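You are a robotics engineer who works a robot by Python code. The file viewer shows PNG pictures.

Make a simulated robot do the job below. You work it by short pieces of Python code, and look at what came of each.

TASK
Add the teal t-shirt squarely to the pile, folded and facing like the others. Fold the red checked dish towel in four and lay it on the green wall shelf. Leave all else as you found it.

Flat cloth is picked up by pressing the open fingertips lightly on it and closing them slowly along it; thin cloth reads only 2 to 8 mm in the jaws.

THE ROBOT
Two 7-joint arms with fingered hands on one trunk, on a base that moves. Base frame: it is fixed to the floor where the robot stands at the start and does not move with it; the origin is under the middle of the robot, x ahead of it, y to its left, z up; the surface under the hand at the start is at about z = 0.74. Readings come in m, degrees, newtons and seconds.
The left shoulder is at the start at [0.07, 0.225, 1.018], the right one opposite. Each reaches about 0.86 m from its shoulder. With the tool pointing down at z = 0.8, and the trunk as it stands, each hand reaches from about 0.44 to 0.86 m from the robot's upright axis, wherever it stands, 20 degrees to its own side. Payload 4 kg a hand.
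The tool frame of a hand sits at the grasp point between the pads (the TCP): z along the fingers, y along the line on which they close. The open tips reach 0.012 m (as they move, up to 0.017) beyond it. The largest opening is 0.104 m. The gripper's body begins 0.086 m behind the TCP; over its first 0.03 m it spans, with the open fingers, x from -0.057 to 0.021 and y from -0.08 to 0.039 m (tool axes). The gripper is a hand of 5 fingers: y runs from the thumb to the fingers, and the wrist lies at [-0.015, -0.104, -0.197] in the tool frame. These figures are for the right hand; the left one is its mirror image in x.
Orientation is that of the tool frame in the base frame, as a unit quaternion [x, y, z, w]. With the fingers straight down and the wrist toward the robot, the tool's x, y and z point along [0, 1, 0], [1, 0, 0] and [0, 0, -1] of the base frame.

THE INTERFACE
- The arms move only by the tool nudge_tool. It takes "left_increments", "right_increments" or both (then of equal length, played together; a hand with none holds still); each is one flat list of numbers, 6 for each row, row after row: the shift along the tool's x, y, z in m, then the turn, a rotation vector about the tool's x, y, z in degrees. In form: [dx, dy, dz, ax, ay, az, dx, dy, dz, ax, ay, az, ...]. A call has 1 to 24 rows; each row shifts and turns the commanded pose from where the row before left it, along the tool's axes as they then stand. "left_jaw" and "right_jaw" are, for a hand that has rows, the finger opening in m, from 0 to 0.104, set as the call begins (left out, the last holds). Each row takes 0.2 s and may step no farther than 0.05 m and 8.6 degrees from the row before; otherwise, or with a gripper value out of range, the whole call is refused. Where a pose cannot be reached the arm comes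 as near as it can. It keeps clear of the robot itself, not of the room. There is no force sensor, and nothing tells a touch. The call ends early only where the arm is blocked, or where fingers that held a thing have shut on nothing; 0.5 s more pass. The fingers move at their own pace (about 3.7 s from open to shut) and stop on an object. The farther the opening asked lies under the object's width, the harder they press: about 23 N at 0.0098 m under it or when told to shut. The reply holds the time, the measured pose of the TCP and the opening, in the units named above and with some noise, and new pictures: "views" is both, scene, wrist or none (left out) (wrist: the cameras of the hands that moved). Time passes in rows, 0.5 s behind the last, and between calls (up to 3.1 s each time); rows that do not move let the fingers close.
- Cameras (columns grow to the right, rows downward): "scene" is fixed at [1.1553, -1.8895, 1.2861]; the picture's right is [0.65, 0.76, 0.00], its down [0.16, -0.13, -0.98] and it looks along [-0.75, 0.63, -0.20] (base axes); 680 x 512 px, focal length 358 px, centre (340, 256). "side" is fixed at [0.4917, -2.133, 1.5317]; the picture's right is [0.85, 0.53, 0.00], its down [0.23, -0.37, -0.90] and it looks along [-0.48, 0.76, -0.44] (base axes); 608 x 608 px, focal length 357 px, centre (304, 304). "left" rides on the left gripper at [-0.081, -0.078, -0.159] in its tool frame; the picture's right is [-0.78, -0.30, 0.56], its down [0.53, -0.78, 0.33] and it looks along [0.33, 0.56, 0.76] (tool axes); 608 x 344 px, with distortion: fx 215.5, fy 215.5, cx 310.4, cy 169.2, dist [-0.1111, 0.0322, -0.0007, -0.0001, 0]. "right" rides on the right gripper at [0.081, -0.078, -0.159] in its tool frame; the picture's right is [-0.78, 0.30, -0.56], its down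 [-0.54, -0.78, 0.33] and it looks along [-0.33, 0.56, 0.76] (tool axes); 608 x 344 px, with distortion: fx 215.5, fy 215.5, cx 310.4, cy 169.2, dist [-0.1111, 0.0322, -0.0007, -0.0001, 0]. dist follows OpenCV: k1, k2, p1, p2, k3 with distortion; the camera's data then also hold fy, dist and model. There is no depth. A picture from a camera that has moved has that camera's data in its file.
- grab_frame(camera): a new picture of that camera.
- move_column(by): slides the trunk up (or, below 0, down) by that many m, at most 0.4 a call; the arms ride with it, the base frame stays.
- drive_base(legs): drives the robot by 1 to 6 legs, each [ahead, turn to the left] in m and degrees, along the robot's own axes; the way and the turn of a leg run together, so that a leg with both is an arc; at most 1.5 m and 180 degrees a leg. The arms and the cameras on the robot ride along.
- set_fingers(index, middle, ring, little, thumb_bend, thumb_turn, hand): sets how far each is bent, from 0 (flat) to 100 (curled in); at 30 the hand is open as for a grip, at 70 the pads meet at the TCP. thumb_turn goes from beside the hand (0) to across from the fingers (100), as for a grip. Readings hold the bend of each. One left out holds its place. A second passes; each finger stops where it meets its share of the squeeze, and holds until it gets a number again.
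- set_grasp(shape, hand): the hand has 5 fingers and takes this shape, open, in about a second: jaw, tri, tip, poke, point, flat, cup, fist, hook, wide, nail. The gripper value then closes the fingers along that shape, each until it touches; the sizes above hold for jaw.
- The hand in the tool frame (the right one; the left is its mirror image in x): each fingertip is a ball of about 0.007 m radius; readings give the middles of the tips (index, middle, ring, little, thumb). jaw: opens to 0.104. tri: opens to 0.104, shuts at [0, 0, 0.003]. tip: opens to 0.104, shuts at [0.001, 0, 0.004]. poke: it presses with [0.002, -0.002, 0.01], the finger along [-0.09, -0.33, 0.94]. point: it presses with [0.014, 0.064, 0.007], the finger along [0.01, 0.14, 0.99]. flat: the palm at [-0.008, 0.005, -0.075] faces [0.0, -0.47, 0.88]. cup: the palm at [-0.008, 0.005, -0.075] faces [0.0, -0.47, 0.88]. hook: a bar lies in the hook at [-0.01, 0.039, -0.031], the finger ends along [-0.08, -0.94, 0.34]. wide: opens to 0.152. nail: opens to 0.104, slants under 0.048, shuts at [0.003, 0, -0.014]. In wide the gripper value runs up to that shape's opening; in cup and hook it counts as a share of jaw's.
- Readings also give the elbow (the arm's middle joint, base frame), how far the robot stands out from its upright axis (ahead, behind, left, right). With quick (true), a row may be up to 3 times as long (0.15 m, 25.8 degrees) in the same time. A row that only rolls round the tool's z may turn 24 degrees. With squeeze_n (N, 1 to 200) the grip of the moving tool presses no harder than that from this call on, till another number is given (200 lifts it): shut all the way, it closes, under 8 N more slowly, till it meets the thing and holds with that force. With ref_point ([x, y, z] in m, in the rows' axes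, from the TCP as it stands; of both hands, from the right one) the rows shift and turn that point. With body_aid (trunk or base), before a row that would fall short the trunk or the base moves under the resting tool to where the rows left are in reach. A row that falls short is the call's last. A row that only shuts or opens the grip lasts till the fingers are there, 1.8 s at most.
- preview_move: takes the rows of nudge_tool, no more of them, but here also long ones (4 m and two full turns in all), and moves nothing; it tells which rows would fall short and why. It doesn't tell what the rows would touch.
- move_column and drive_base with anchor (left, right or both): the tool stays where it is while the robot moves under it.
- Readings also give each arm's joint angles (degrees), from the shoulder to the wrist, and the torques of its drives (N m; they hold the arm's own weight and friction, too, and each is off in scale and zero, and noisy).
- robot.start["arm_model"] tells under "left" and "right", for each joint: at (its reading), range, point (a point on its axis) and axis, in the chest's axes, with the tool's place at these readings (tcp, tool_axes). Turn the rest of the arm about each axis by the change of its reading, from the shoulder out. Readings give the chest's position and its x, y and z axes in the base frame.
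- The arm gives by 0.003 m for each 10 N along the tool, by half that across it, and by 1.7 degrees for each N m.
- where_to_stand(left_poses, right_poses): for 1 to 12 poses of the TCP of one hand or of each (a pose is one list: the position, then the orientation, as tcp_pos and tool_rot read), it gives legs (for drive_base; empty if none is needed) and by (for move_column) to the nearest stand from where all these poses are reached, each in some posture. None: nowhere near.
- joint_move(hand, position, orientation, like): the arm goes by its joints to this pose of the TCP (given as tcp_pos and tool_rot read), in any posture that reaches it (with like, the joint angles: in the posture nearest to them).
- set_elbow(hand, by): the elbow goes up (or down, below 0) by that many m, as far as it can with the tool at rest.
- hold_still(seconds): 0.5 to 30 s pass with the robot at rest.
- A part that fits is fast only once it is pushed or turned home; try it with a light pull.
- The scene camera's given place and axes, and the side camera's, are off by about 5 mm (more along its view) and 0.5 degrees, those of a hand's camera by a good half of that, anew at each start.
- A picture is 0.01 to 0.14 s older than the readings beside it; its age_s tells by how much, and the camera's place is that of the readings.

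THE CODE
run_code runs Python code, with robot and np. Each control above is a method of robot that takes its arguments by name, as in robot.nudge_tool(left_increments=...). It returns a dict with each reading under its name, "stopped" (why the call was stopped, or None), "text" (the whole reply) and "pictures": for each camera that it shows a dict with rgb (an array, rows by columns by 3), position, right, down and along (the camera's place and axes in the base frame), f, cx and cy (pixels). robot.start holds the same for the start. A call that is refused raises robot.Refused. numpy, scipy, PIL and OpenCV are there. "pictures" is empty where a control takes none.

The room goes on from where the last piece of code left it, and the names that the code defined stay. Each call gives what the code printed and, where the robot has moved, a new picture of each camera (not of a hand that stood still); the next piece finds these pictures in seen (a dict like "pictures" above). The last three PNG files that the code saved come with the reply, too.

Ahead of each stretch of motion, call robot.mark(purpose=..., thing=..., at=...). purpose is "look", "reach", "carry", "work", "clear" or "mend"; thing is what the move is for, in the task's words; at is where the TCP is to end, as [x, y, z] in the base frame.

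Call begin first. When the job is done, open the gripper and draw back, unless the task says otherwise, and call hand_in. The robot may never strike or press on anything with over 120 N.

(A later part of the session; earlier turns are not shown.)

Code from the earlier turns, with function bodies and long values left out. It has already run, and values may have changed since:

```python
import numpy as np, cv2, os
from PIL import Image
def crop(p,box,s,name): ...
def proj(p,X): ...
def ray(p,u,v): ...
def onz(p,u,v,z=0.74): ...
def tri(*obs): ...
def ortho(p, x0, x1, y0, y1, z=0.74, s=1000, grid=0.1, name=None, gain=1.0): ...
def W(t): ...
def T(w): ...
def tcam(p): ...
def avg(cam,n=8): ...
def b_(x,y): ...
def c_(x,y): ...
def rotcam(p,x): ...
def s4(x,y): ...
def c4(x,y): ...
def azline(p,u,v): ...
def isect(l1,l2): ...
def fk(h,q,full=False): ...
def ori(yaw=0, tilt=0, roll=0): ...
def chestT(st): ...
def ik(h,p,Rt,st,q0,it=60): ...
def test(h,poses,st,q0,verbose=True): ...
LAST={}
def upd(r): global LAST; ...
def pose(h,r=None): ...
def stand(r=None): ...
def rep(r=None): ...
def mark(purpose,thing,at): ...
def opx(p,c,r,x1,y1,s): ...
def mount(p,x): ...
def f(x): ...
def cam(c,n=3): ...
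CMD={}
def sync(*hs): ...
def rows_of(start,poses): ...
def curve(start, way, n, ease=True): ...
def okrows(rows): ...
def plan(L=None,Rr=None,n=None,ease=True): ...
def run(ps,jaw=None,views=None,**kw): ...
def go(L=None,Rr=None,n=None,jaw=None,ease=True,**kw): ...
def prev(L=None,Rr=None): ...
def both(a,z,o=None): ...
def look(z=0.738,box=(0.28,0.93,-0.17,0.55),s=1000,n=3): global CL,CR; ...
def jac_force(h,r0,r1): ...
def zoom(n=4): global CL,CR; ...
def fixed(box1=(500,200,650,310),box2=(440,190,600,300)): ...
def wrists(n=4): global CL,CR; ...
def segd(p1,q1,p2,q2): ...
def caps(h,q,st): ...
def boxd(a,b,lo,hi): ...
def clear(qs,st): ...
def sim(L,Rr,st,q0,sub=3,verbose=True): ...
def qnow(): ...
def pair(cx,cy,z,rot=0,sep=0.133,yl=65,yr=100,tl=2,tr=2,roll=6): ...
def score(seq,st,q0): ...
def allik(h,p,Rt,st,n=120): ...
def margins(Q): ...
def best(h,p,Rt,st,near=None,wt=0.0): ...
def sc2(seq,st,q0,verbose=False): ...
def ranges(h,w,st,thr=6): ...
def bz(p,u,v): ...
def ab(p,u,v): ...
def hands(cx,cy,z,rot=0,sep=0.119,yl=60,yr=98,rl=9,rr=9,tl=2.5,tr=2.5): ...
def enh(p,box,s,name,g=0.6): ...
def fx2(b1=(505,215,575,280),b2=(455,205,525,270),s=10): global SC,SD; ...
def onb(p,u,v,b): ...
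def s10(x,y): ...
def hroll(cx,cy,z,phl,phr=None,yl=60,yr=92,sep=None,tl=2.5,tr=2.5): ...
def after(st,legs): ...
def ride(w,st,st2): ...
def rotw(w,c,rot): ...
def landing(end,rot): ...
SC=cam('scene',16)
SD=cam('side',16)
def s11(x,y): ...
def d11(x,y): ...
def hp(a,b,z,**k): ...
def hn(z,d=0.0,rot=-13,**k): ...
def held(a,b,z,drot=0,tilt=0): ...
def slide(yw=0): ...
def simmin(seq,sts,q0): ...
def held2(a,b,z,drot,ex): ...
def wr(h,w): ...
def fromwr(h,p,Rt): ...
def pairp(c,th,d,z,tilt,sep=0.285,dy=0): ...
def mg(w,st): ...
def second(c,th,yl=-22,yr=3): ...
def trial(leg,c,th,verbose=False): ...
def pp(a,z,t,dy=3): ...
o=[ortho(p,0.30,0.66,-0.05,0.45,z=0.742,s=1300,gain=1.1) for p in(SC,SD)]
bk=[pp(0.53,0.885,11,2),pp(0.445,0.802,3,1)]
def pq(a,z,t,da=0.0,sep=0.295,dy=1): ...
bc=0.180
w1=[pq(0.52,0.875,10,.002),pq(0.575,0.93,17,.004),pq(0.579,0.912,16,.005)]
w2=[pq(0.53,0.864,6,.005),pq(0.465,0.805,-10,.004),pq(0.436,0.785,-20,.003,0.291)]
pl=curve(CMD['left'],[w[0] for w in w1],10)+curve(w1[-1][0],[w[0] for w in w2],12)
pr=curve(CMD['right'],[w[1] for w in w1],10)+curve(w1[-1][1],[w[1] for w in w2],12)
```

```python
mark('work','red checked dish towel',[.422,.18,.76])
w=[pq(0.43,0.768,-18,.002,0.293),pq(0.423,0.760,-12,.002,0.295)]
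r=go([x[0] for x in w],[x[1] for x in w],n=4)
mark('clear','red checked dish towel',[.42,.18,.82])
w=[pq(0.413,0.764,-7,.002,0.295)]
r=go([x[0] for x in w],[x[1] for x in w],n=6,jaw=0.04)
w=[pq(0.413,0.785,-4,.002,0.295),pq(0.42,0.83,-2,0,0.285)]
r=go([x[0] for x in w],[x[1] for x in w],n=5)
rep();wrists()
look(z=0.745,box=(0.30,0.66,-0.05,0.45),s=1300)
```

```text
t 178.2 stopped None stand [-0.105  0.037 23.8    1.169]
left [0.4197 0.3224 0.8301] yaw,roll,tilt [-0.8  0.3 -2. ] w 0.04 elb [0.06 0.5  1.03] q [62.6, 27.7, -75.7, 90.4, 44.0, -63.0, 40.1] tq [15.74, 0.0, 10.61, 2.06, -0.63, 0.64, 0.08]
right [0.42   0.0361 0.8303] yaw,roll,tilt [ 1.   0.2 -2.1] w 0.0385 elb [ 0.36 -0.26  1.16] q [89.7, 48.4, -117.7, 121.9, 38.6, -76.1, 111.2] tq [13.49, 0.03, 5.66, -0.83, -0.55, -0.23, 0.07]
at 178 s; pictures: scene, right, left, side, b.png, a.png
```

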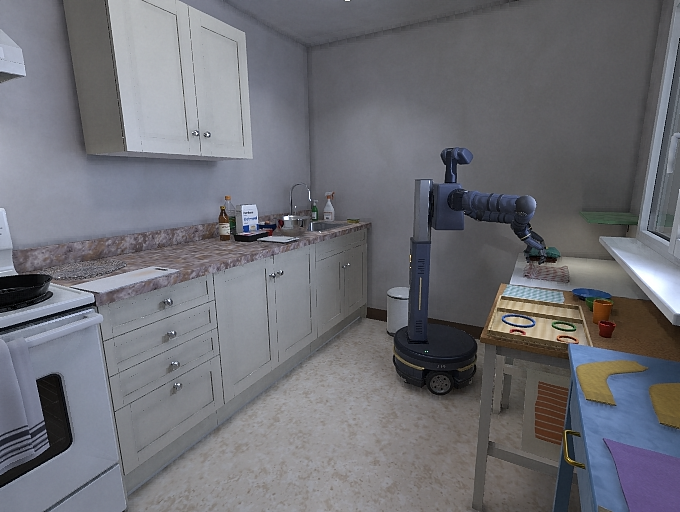

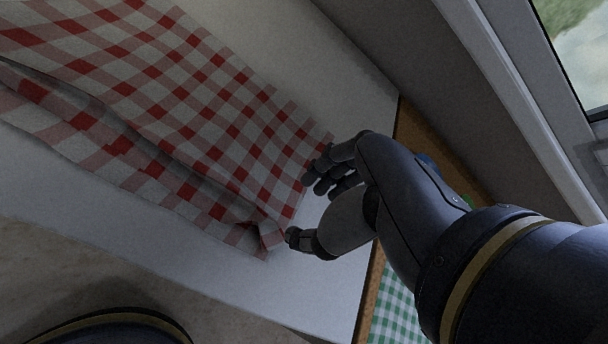

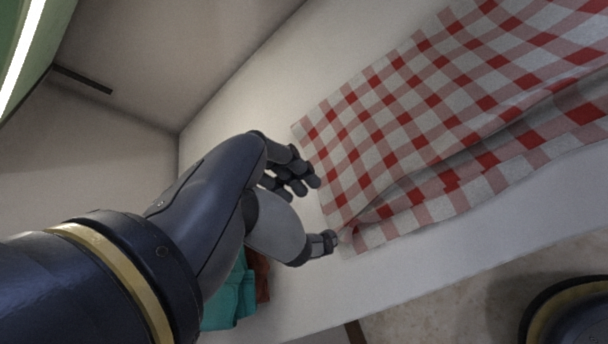

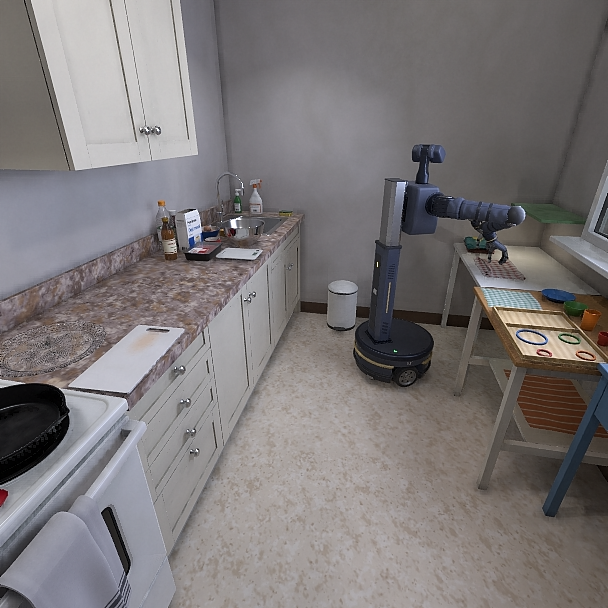

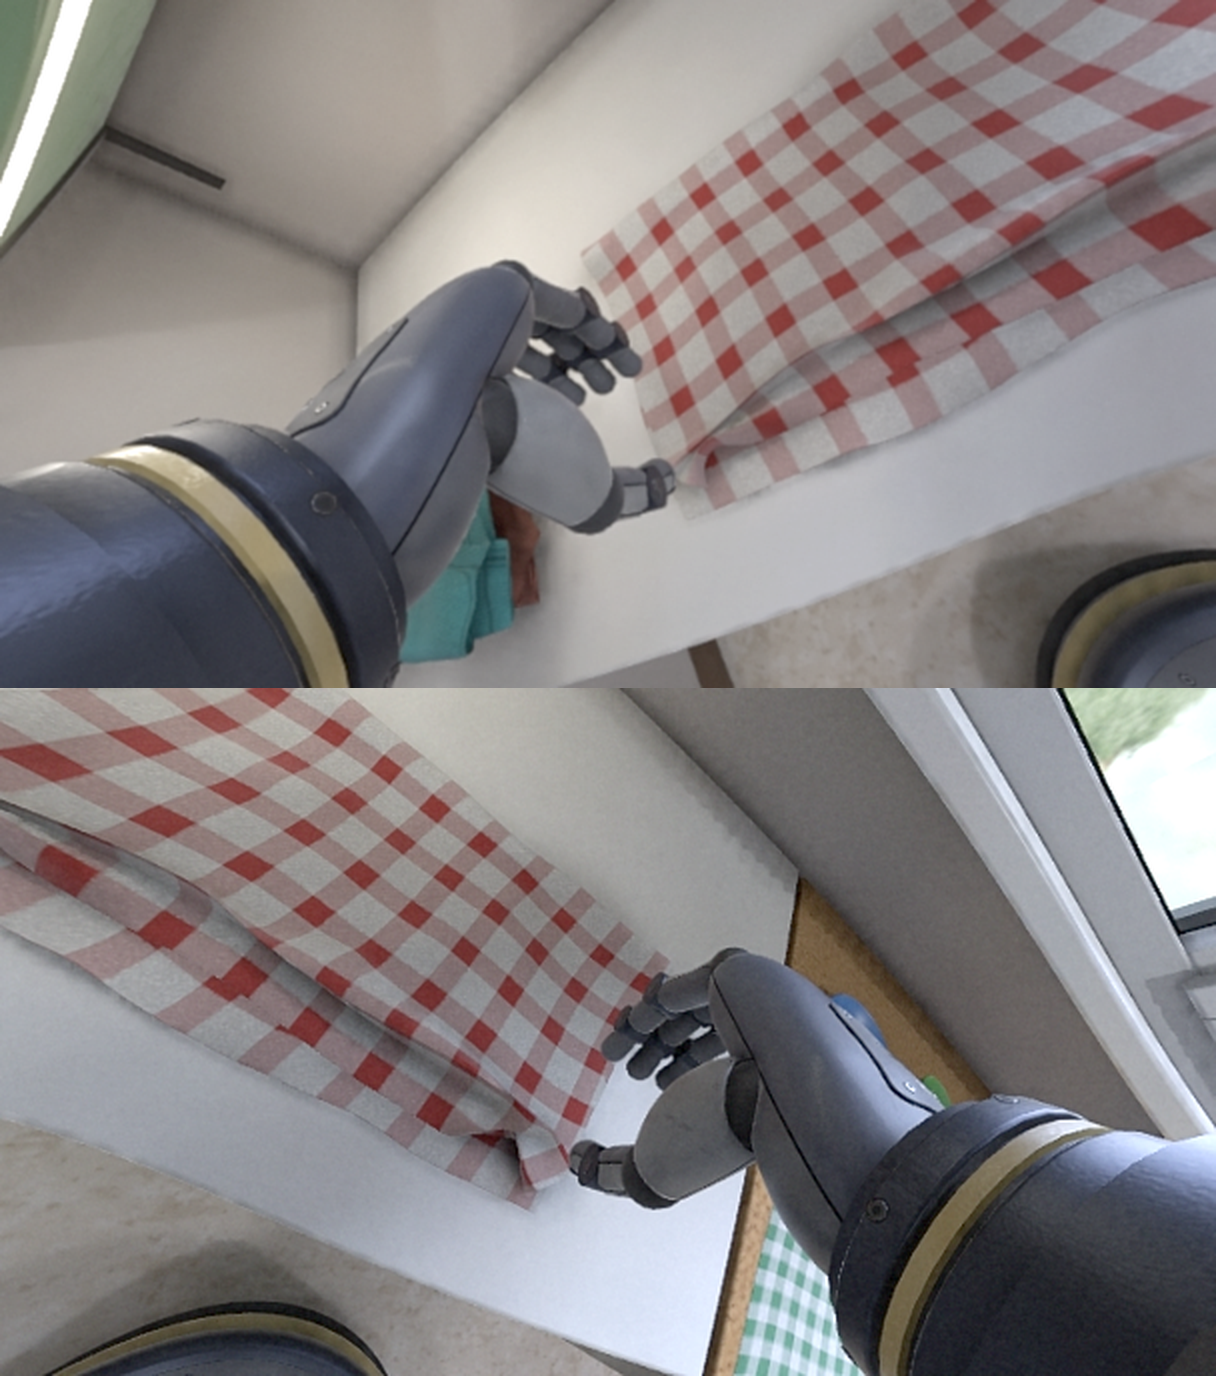

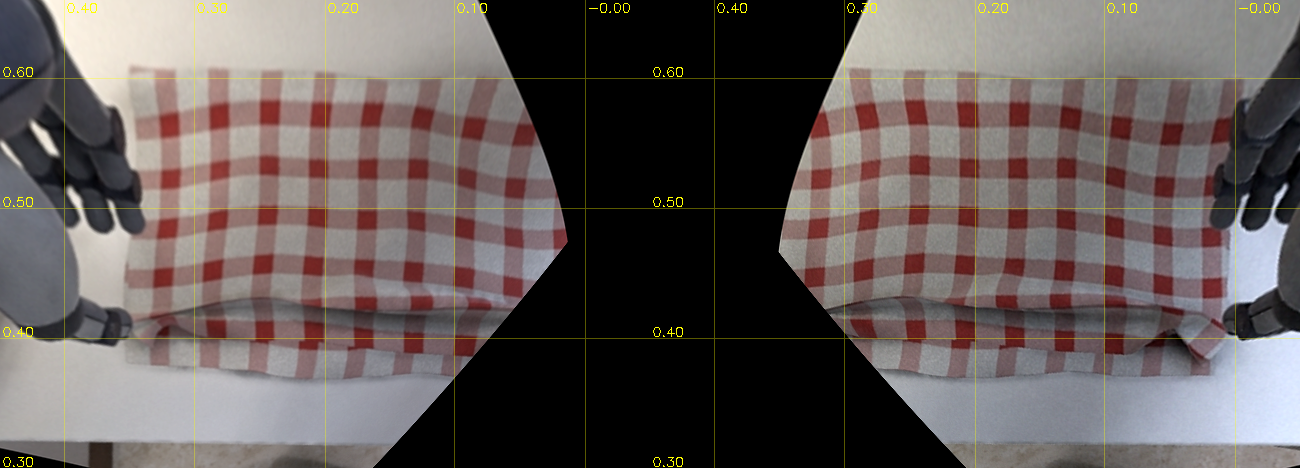

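```python
CL=cam('left',10);CR=cam('right',10)
a=ortho(CL,0.35,0.49,0.10,0.38,z=0.746,s=4500,grid=0.02,gain=1.3);b=ortho(CR,0.35,0.49,-0.02,0.26,z=0.746,s=4500,grid=0.02,gain=1.7)
Image.fromarray(np.vstack([a,b])).save('a.png')
fx2((515,250,580,290),(465,248,530,288),10)
print(LAST['left_fingertips'],LAST['right_fingertips'])
```

```text
[[-0.0056, 0.0276, 0.0034], [0.0107, 0.0272, 0.0039], [0.0278, 0.028, -0.0004], [0.0419, 0.0289, -0.0125], [-0.0005, -0.0278, 0.003]] [[0.0056, 0.0272, 0.0033], [-0.0104, 0.0266, 0.0043], [-0.0264, 0.0272, 0.0], [-0.0427, 0.0307, -0.0122], [0.0001, -0.0274, 0.0027]]
at 178 s; pictures: a.png, c.png
```

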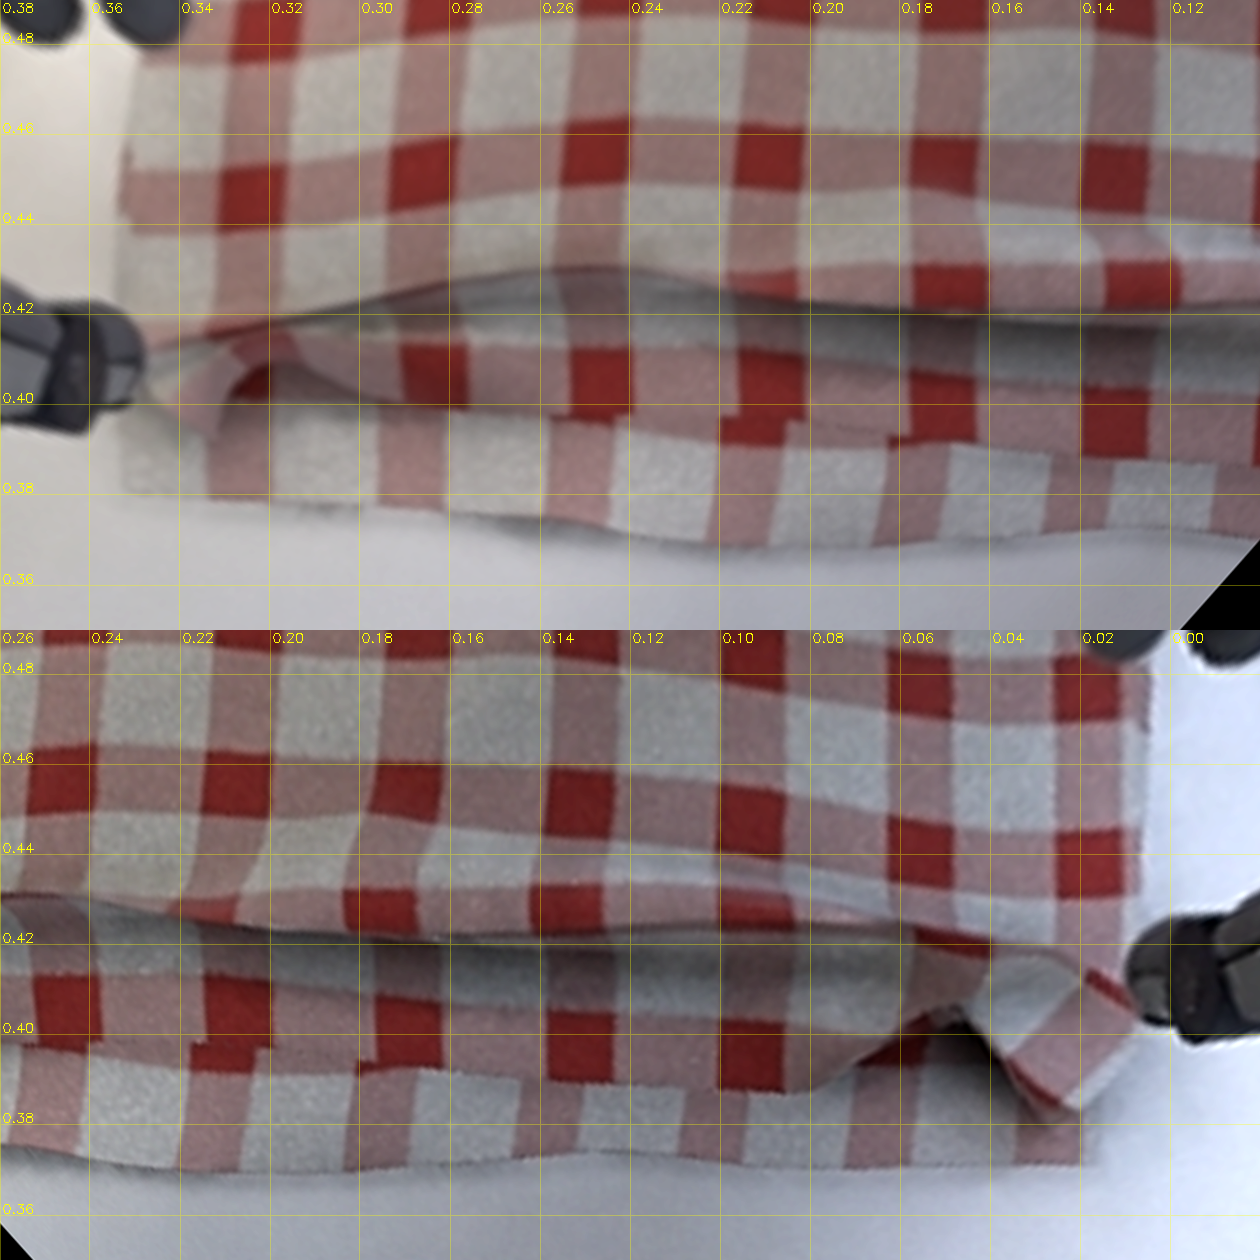

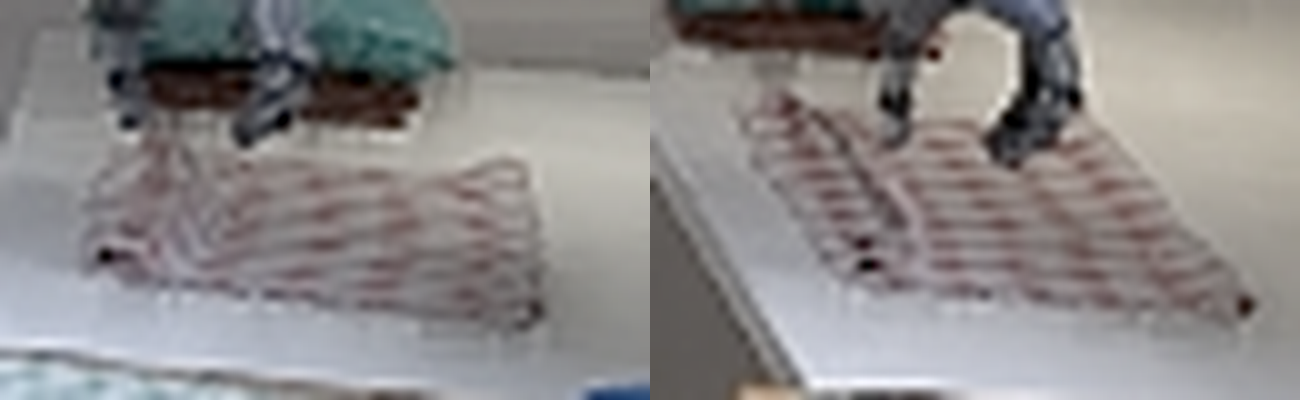

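```python
def thumbat(a,b,z,yaw,op,tilt=0):
    Rt=ori(yaw,tilt,0);return (np.array([a,b,z])+Rt[:,1]*(op/2+0.0075)*[1,1,0],Rt)
L1=thumbat(.406,.292,.7515,-13,.04);R1_=thumbat(.397,.087,.7515,13,.04)
up_=lambda w,dz:(w[0]+[0,0,dz],w[1])
sh=lambda w,d:(w[0]+w[1][:,1]*d,w[1])
print(simmin([(up_(L1,.02),up_(R1_,.02)),(L1,R1_)],[stand()]*2,qnow()))
mark('mend','red checked dish towel',(L1[0]+R1_[0])/2)
r=go([up_(L1,.028),L1],[up_(R1_,.028),R1_],n=7)
r=go([sh(L1,-.017)],[sh(R1_,-.017)],n=6,jaw=0.072,ease=False)
rep()
r=go([up_(sh(L1,-.019),.02),(np.array([.41,.30,.82]),ori(-5,0,0))],[up_(sh(R1_,-.019),.02),(np.array([.42,.065,.82]),ori(14,0,0))],n=5)
rep();wrists()
look(z=0.745,box=(0.30,0.66,-0.05,0.45),s=1300)
```

```text
(0.0, 32, {'cam-cam': 0.026})
t 181.8 stopped None stand [-0.105  0.037 23.7    1.17 ]
left [0.4175 0.2885 0.7536] yaw,roll,tilt [-12.8   0.1   0.4] w 0.0696 elb [0.06 0.48 1.  ] q [55.7, 24.7, -78.8, 83.7, 42.5, -48.6, 28.8] tq [12.93, 0.56, 7.14, 1.49, -0.11, 0.05, 0.02]
right [0.408  0.0891 0.7528] yaw,roll,tilt [13.1  0.4  0.2] w 0.0562 elb [ 0.37 -0.21  1.11] q [79.9, 38.1, -120.9, 112.1, 25.3, -68.1, 112.0] tq [12.82, 1.51, 3.73, 0.61, -0.07, -0.19, 0.09]
t 183.3 stopped None stand [-0.105  0.037 23.8    1.169]
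left [0.4096 0.3003 0.82  ] yaw,roll,tilt [-5.2 -0.   0.2] w 0.0703 elb [0.05 0.5  1.02] q [60.0, 28.2, -76.1, 93.8, 41.2, -60.1, 39.6] tq [15.34, 0.24, 10.24, 1.97, -0.62, 0.66, 0.07]
right [0.4196 0.0641 0.82  ] yaw,roll,tilt [14.1  0.3 -0.2] w 0.0718 elb [ 0.36 -0.25  1.16] q [89.1, 46.5, -119.5, 120.4, 32.8, -68.3, 104.2] tq [13.96, 1.01, 5.62, -0.6, -0.56, -0.13, 0.06]
at 183 s; pictures: scene, right, left, side, b.png, a.png
```

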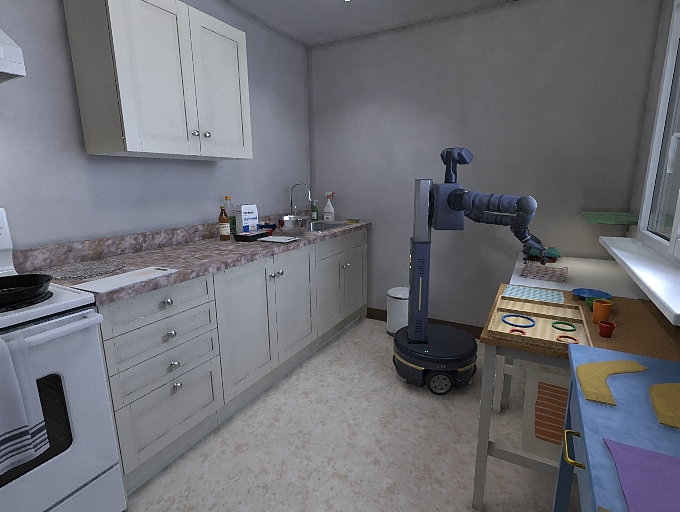

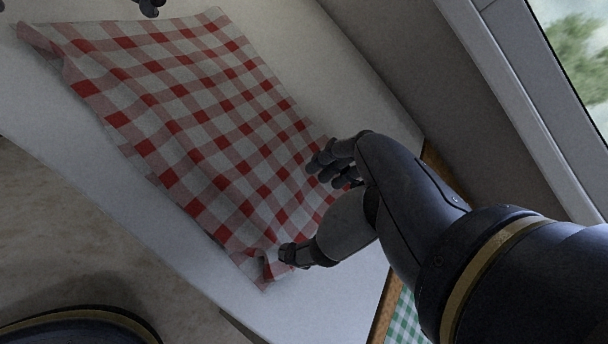

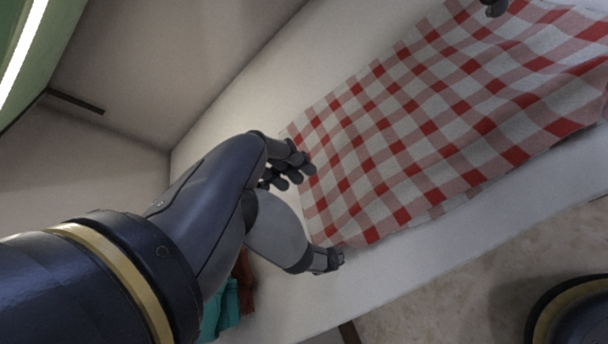

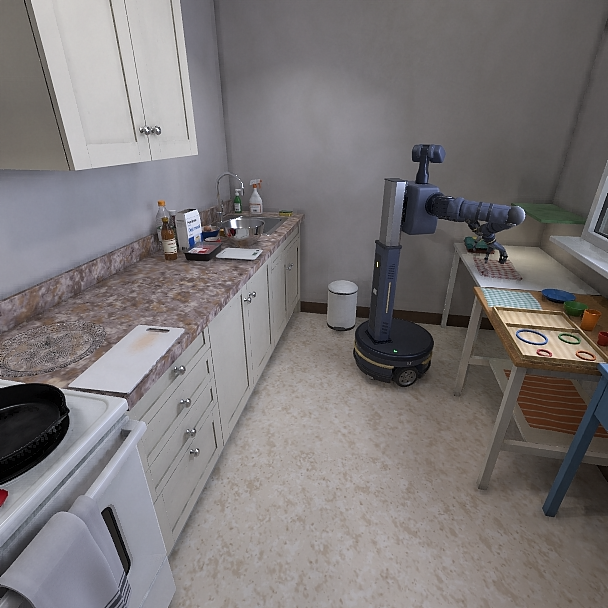

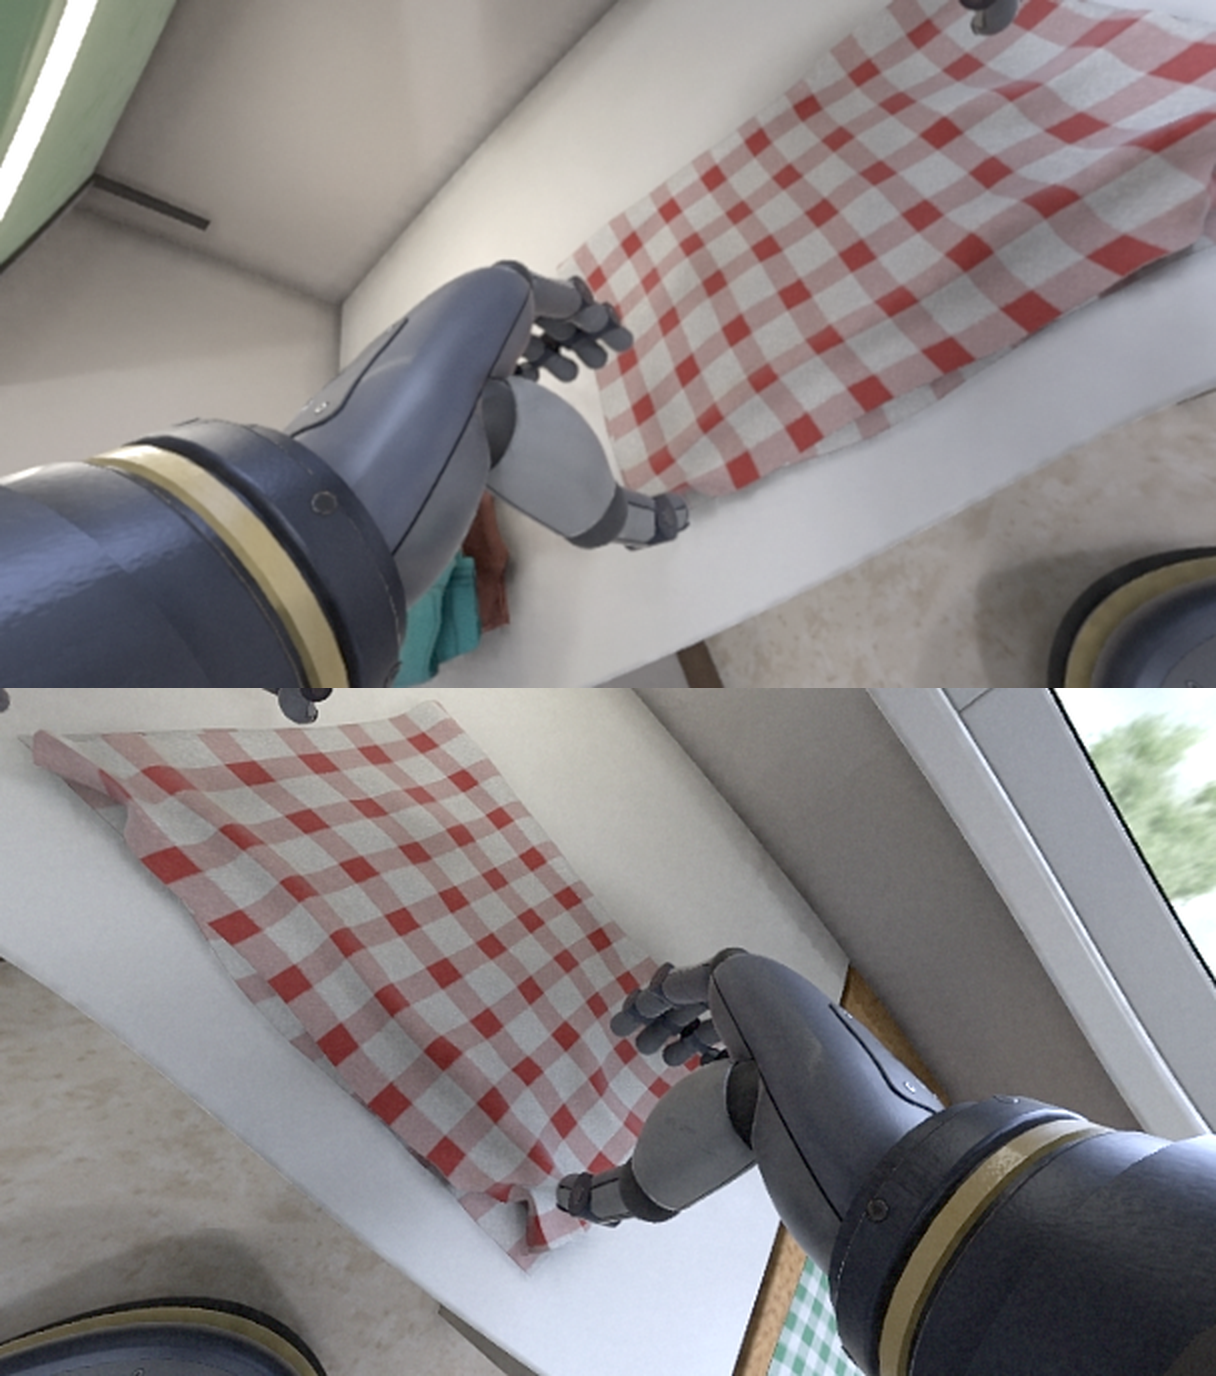

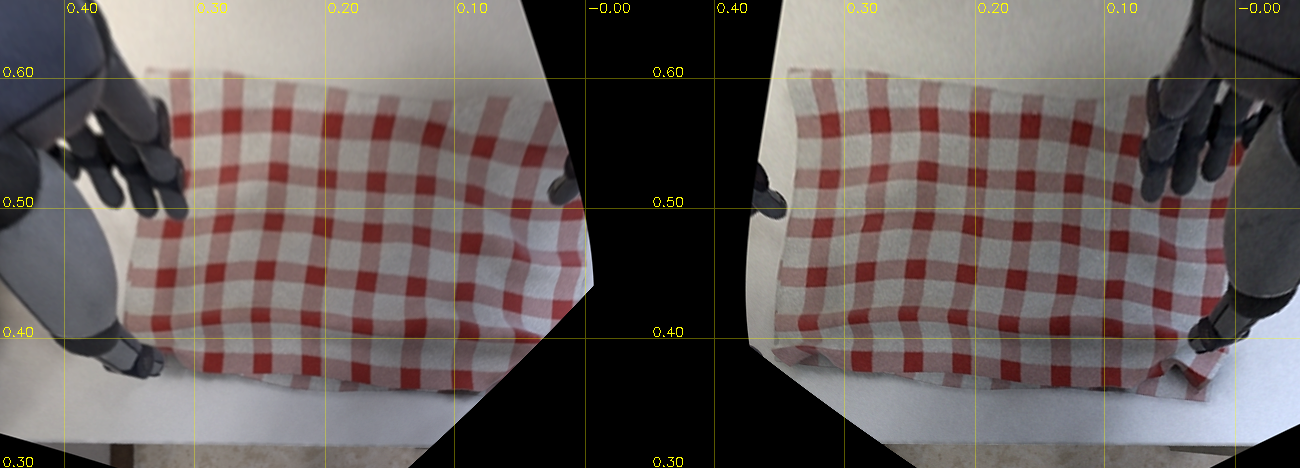

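```python
TH=-5.6
def midline(a): return 0.184+(a-0.365)*np.tan(np.radians(TH))
def sec(z,yl=-20,yr=3,rl=5,rr=5):
    return (np.array([.393,midline(.393),z]),ori(TH+90+yl,1,-rl)),(np.array([.564,midline(.564),z]),ori(TH+90+yr,1,rr))
st0=stand()
for leg in([0.09,0],[0.09,8],[0.12,0],[0.12,8],[0.12,-8],[0.15,0],[0.15,-8],[0.08,16]):
    s=after(st0,[leg]);seq=[];sts=[]
    for f in(.33,.66,1):seq.append((CMD['left'],CMD['right']));sts.append(after(st0,[[leg[0]*f,leg[1]*f]]))
    pl=curve(CMD['left'],[sec(.79)[0],sec(.749)[0]],10);pr=curve(CMD['right'],[sec(.79)[1],sec(.749)[1]],10)
    print(leg,np.round(s,2),mg(sec(.749),s),simmin(seq,sts,qnow()),simmin(seq+list(zip(pl,pr)),sts+[s]*10,qnow()))
```

```text
[0.09, 0] [-0.02  0.07 23.8   1.17] [16, 30] (0.0, 8, {}) (0.0, 8, {'cam-cam': -0.003})
[0.09, 8] [-0.03  0.08 31.8   1.17] [11, 31] (0.0, 2, {}) (0.0, 2, {'cam-cam': -0.003})
[0.12, 0] [ 0.    0.09 23.8   1.17] [14, 31] (0.0, 3, {}) (0.0, 3, {'cam-cam': -0.003})
[0.12, 8] [ 0.    0.09 31.8   1.17] [10, 31] (0.015, 0, {}) (0.015, 0, {'cam-cam': -0.003})
[0.12, -8] [ 0.01  0.08 15.8   1.17] [19, 30] (0.0, 9, {}) (0.0, 8, {'cam-cam': -0.003})
[0.15, 0] [ 0.03  0.1  23.8   1.17] [12, 30] (0.01, 0, {}) (0.01, 0, {'cam-cam': -0.003})
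[0.15, -8] [ 0.04  0.09 15.8   1.17] [17, 31] (0.0, 4, {}) (0.0, 4, {'cam-cam': -0.003})
[0.08, 16] [-0.04  0.08 39.8   1.17] [4, 31] (0.004, 0, {}) (0.004, 0, {'cam-cam': -0.003})
at 183 s; pictures: none, as the robot has not moved
```

```python
def pair2(c,z,rot,sep,tl,tr,rl,rr,tilt=1):
    # rot = yaw of the pair's forward direction; tl,tr toe-out; rl,rr lean outward
    v=np.array([-np.sin(np.radians(rot)),np.cos(np.radians(rot)),0]);p=np.array([c[0],c[1],z])
    return (p+v*sep/2,ori(rot-tl,tilt,-rl)),(p-v*sep/2,ori(rot+tr,tilt,rr))
C2=(0.4785,midline(0.4785));ROT=90+TH;S2=0.172
s=after(st0,[[0.09,0]]);L0=ride(CMD['left'],st0,s);R0r=ride(CMD['right'],st0,s)
for tl,tr,rl,rr in((20,3,5,5),(20,8,6,6),(22,8,8,8)):
    way=[pair2((.488,.195),.815,42,.215,(tl+8)/2,(tr+12)/2,rl/2,rr/2),pair2(C2,.79,ROT,S2,tl,tr,rl,rr),pair2(C2,.749,ROT,S2,tl,tr,rl,rr)]
    pl=curve(L0,[w[0] for w in way],12);pr=curve(R0r,[w[1] for w in way],12)
    print(tl,tr,rl,rr,simmin(list(zip(pl,pr)),[s]*12,qnow()),simmin([way[-1]],[s],qnow()))
_=sim(pl,pr,s,qnow())
```

```text
20 3 5 5 (0.0, 13, {'cam-cam': 0.03}) (0.0, 1, {'cam-cam': 0.032})
20 8 6 6 (0.0, 13, {'cam-cam': 0.038}) (0.0, 2, {})
22 8 8 8 (0.0, 13, {}) (0.0, 4, {})
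   l e0.000/0 m46(j4) el[0.13 0.54 1.02] | r e0.000/0 m25(j4) el[ 0.43 -0.24  1.13] |  ((np.float64(0.148), 'lwrist-table'), (np.float64(0.056), 'cam-cam'))
   l e0.000/0 m42(j4) el[0.12 0.54 1.01] | r e0.000/0 m28(j4) el[ 0.43 -0.25  1.13] |  ((np.float64(0.138), 'rhand-sill'), (np.float64(0.057), 'cam-cam'))
   l e0.000/0 m38(j4) el[0.12 0.53 1.  ] | r e0.000/0 m31(j4) el[ 0.43 -0.25  1.14] |  ((np.float64(0.122), 'rhand-sill'), (np.float64(0.061), 'cam-cam'))
   l e0.000/0 m33(j6) el[0.12 0.52 0.99] | r e0.000/0 m35(j4) el[ 0.42 -0.26  1.14] |  ((np.float64(0.109), 'rhand-sill'), (np.float64(0.066), 'cam-cam'))
   l e0.000/0 m27(j6) el[0.13 0.51 0.98] | r e0.000/0 m37(j3) el[ 0.42 -0.26  1.14] |  ((np.float64(0.099), 'rhand-sill'), (np.float64(0.068), 'cam-cam'))
   l e0.000/0 m20(j6) el[0.15 0.5  0.99] | r e0.000/0 m37(j3) el[ 0.43 -0.25  1.14] |  ((np.float64(0.094), 'rhand-sill'), (np.float64(0.063), 'cam-cam'))
   l e0.000/0 m16(j6) el[0.19 0.48 1.02] | r e0.000/0 m37(j3) el[ 0.43 -0.24  1.14] |  ((np.float64(0.091), 'rhand-sill'), (np.float64(0.053), 'cam-cam'))
   l e0.000/0 m17(j6) el[0.24 0.45 1.08] | r e0.000/0 m41(j3) el[ 0.44 -0.22  1.12] |  ((np.float64(0.089), 'rwrist-sill'), (np.float64(0.049), 'cam-cam'))
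   l e0.000/0 m16(j6) el[0.25 0.42 1.09] | r e0.000/0 m46(j3) el[ 0.44 -0.2   1.11] |  ((np.float64(0.075), 'rfore-sill'), (np.float64(0.052), 'cam-cam'))
   l e0.000/0 m13(j6) el[0.25 0.4  1.08] | r e0.000/0 m47(j5) el[ 0.44 -0.19  1.1 ] |  ((np.float64(0.058), 'rfore-sill'), (np.float64(0.055), 'cam-cam'))
   l e0.000/0 m13(j6) el[0.25 0.4  1.06] | r e0.000/0 m45(j5) el[ 0.44 -0.18  1.08] |  ((np.float64(0.051), 'rfore-sill'), (np.float64(0.058), 'cam-cam'))
   l e0.000/0 m13(j6) el[0.24 0.39 1.03] | r e0.000/0 m44(j5) el[ 0.44 -0.17  1.07] |  ((np.float64(0.051), 'rfore-sill'), (np.float64(0.058), 'cam-cam'))
at 183 s; pictures: none, as the robot has not moved
```

```python
tl,tr,rl,rr=17,6,4,4
mark('reach','red checked dish towel',[C2[0],C2[1],.75])
r=upd(robot.drive_base(legs=[[0.09,0]]));sync()
way=[pair2((.488,.195),.815,42,.215,(tl+8)/2,(tr+12)/2,rl/2,rr/2),pair2(C2,.782,ROT,S2,tl,tr,rl,rr)]
ps=plan([w[0] for w in way],[w[1] for w in way],n=12)
print(len(ps['left']),simmin(list(zip(ps['left'],ps['right'])),[stand()]*30,qnow()))
r=run(ps,jaw=0.046)
rep();wrists()
look(z=0.745,box=(0.30,0.66,-0.05,0.45),s=1300)
```

```text
12 (0.0, 13, {'cam-cam': 0.025})
t 187.9 stopped None stand [-0.027  0.071 23.3    1.169]
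left [0.394  0.1819 0.7808] yaw,roll,tilt [67.8 -3.8  1.1] w 0.0466 elb [0.22 0.38 0.99] q [57.4, -3.1, -94.3, 91.5, 28.8, -115.3, 135.5] tq [11.84, -2.86, 8.42, 2.1, -0.92, -0.27, 0.11]
right [0.5647 0.1647 0.7817] yaw,roll,tilt [90.7  4.1  1. ] w 0.0451 elb [ 0.45 -0.18  1.11] q [77.7, 39.8, -105.6, 76.2, 120.7, -37.1, -50.0] tq [17.05, 2.26, 6.68, -1.11, 0.46, 0.41, 0.08]
at 188 s; pictures: scene, right, left, side, b.png, a.png
```

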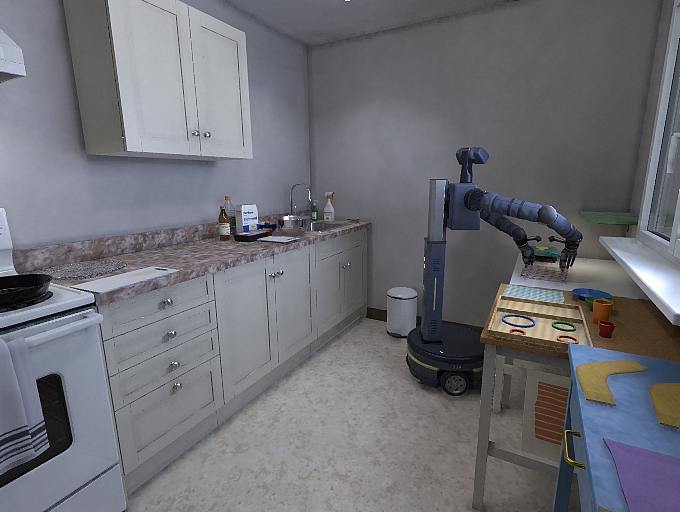

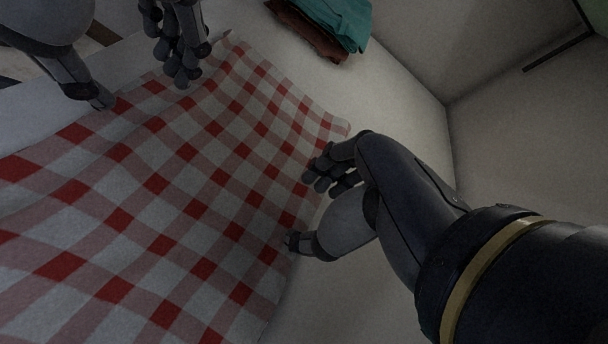

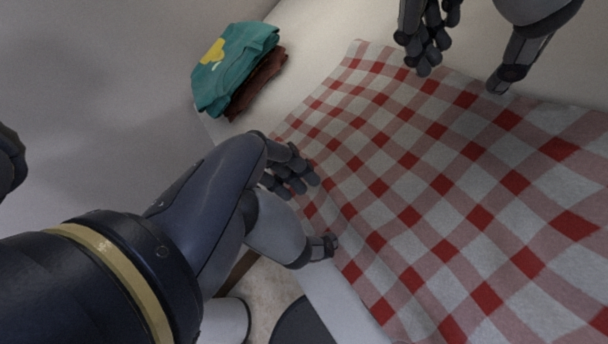

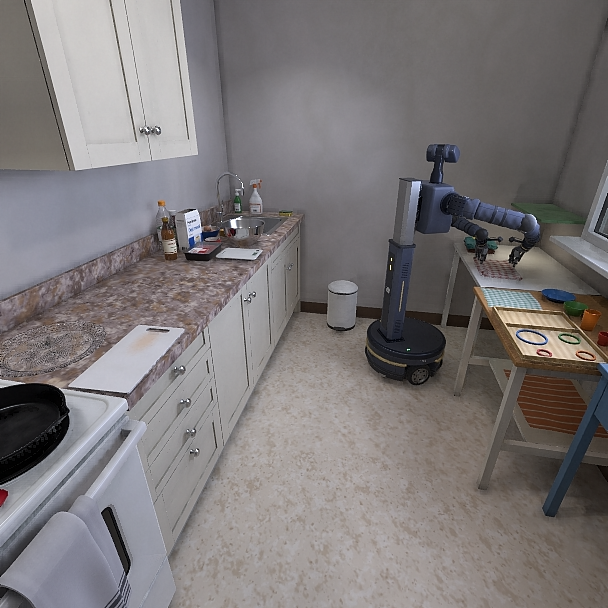

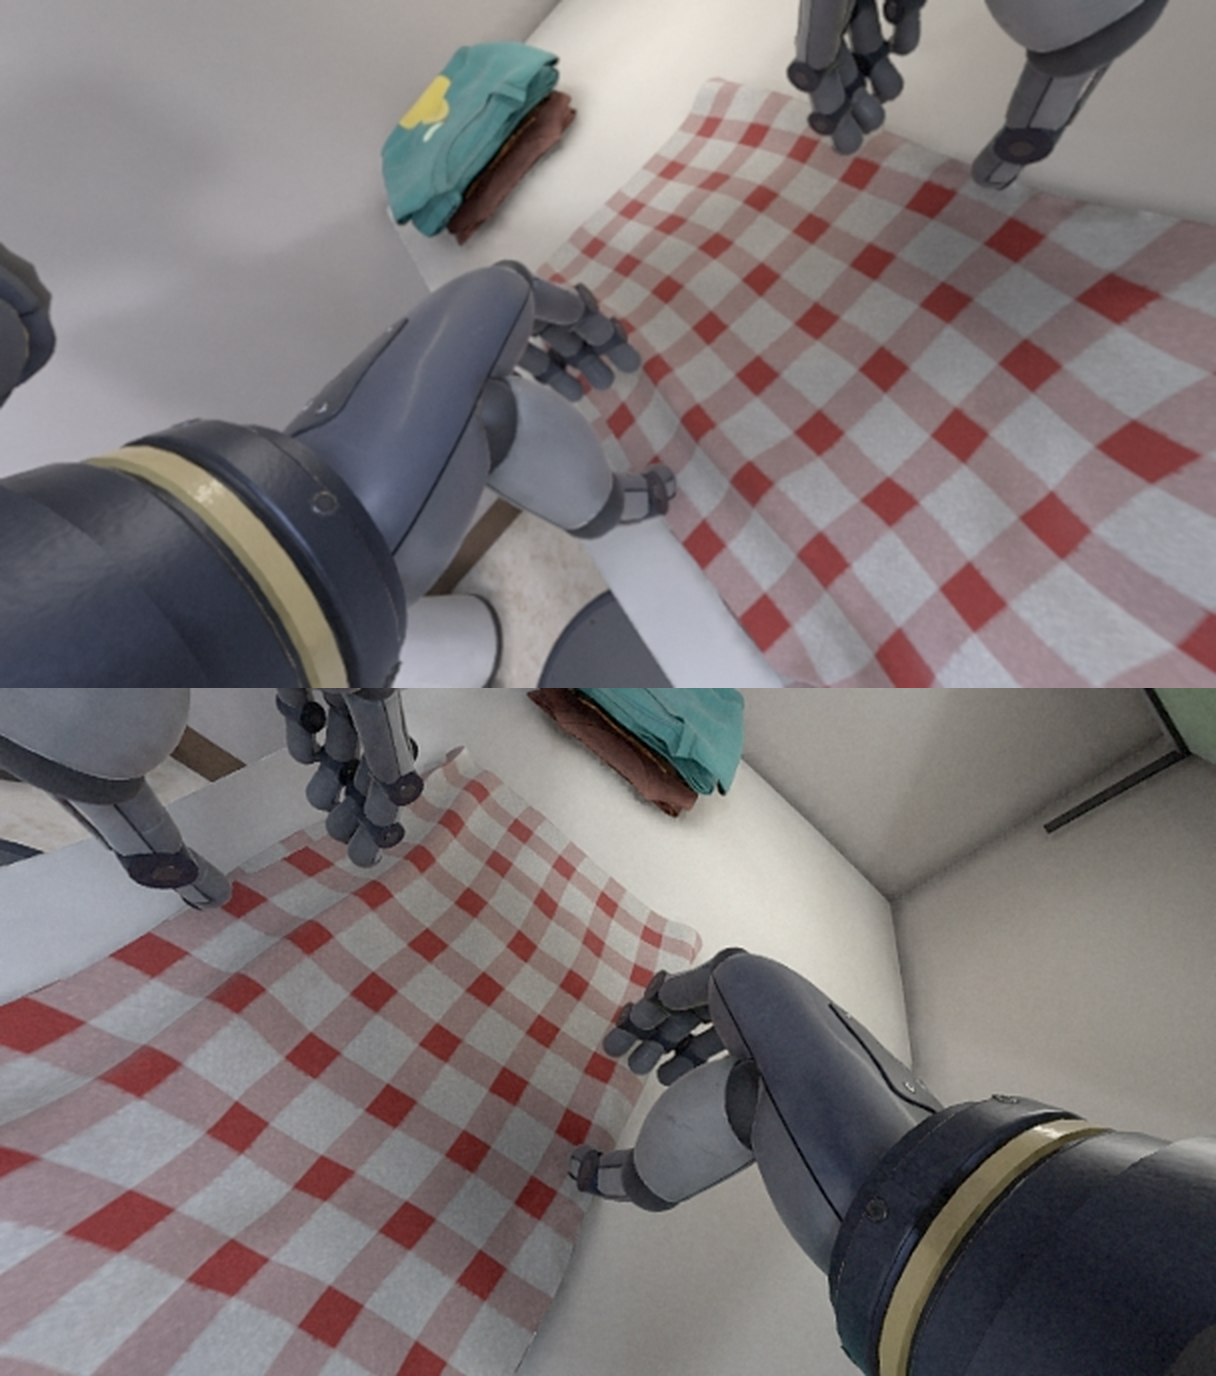

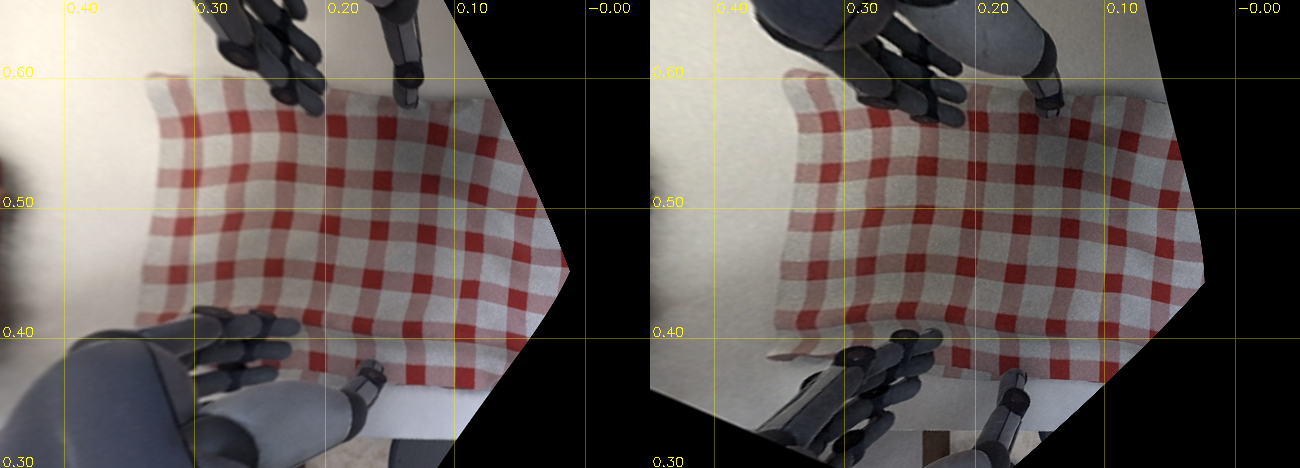

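```python
P2=pair2(C2,.749,ROT,S2,19,tr,rl,rr)
U2=pair2(C2,.80,ROT-4,S2,19,tr,rl,rr)
prev(curve(CMD['left'],[P2[0]],4)+curve(P2[0],[U2[0]],4),curve(CMD['right'],[P2[1]],4)+curve(P2[1],[U2[1]],4))
```

```text
every row is in reach
at 188 s; pictures: scene, side
```

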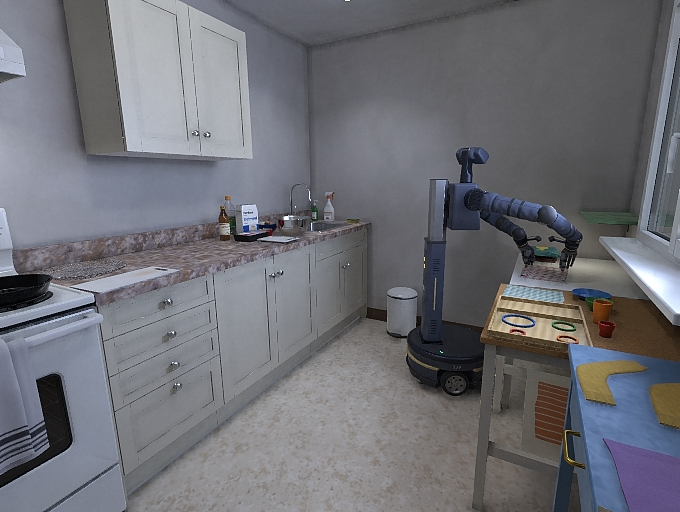

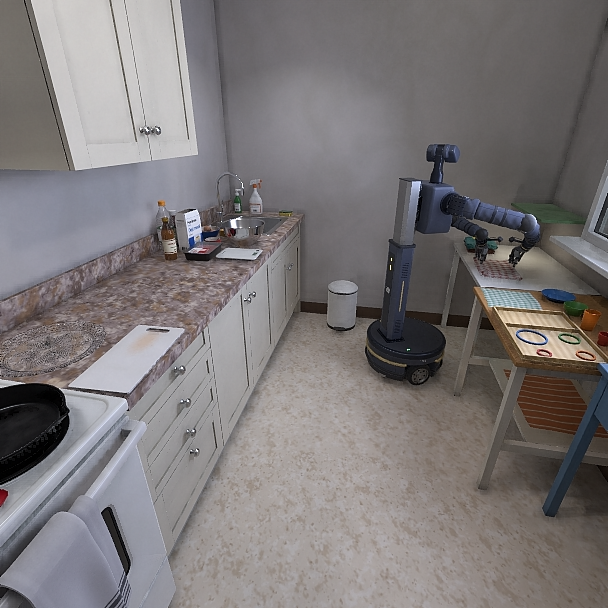

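```python
r=go([P2[0]],[P2[1]],n=4)
rep()
r=run({'left':[P2[0]]*11,'right':[P2[1]]*11},jaw=0.0)
rep()
mark('work','red checked dish towel',[C2[0],C2[1],.80])
U2=pair2(C2,.80,ROT-2,S2,19,tr,rl,rr)
r=go([U2[0]],[U2[1]],n=5)
rep();wrists();fx2((505,235,590,290),(455,235,540,290),8)
```

```text
t 189.1 stopped None stand [-0.027  0.071 23.3    1.17 ]
left [0.3936 0.181  0.7535] yaw,roll,tilt [65.8 -4.1  0.7] w 0.0466 elb [0.21 0.38 0.98] q [55.4, -2.7, -96.3, 89.1, 26.2, -110.7, 134.2] tq [8.63, -1.22, 4.13, 1.11, 0.5, 0.14, -0.03]
right [0.5648 0.1653 0.7532] yaw,roll,tilt [90.5  3.9  1.1] w 0.0459 elb [ 0.44 -0.17  1.09] q [73.3, 38.0, -103.7, 72.1, 120.8, -36.3, -53.3] tq [13.27, 1.67, 2.96, -0.89, -0.05, 0.18, 0.02]
t 193.6 stopped None stand [-0.027  0.071 23.3    1.169]
left [0.3931 0.1801 0.7533] yaw,roll,tilt [65.8 -4.   0.9] w 0.0 elb [0.21 0.38 0.98] q [55.3, -2.8, -96.4, 89.1, 26.2, -110.9, 134.3] tq [8.94, -1.06, 4.43, 0.97, 0.12, 0.09, -0.01]
right [0.5649 0.165  0.7535] yaw,roll,tilt [90.5  3.8  1.1] w 0.0 elb [ 0.44 -0.17  1.09] q [73.4, 38.0, -103.8, 72.2, 120.8, -36.2, -53.3] tq [13.24, 1.65, 3.16, -1.22, 0.02, 0.15, 0.01]
t 195.1 stopped None stand [-0.027  0.071 23.3    1.168]
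left [0.3939 0.1848 0.799 ] yaw,roll,tilt [63.6 -3.7  1.1] w 0.0 elb [0.22 0.4  1.  ] q [59.9, -1.5, -94.0, 95.8, 30.0, -115.5, 132.6] tq [12.25, -2.96, 8.7, 2.09, -0.71, -0.41, 0.11]
right [0.5647 0.1612 0.7997] yaw,roll,tilt [88.6  4.1  0.9] w 0.0 elb [ 0.45 -0.19  1.12] q [80.9, 41.6, -107.2, 79.8, 119.0, -36.3, -44.8] tq [17.48, 1.51, 6.75, -1.36, 0.35, 0.57, 0.07]
at 195 s; pictures: scene, right, left, side, b.png, c.png
```

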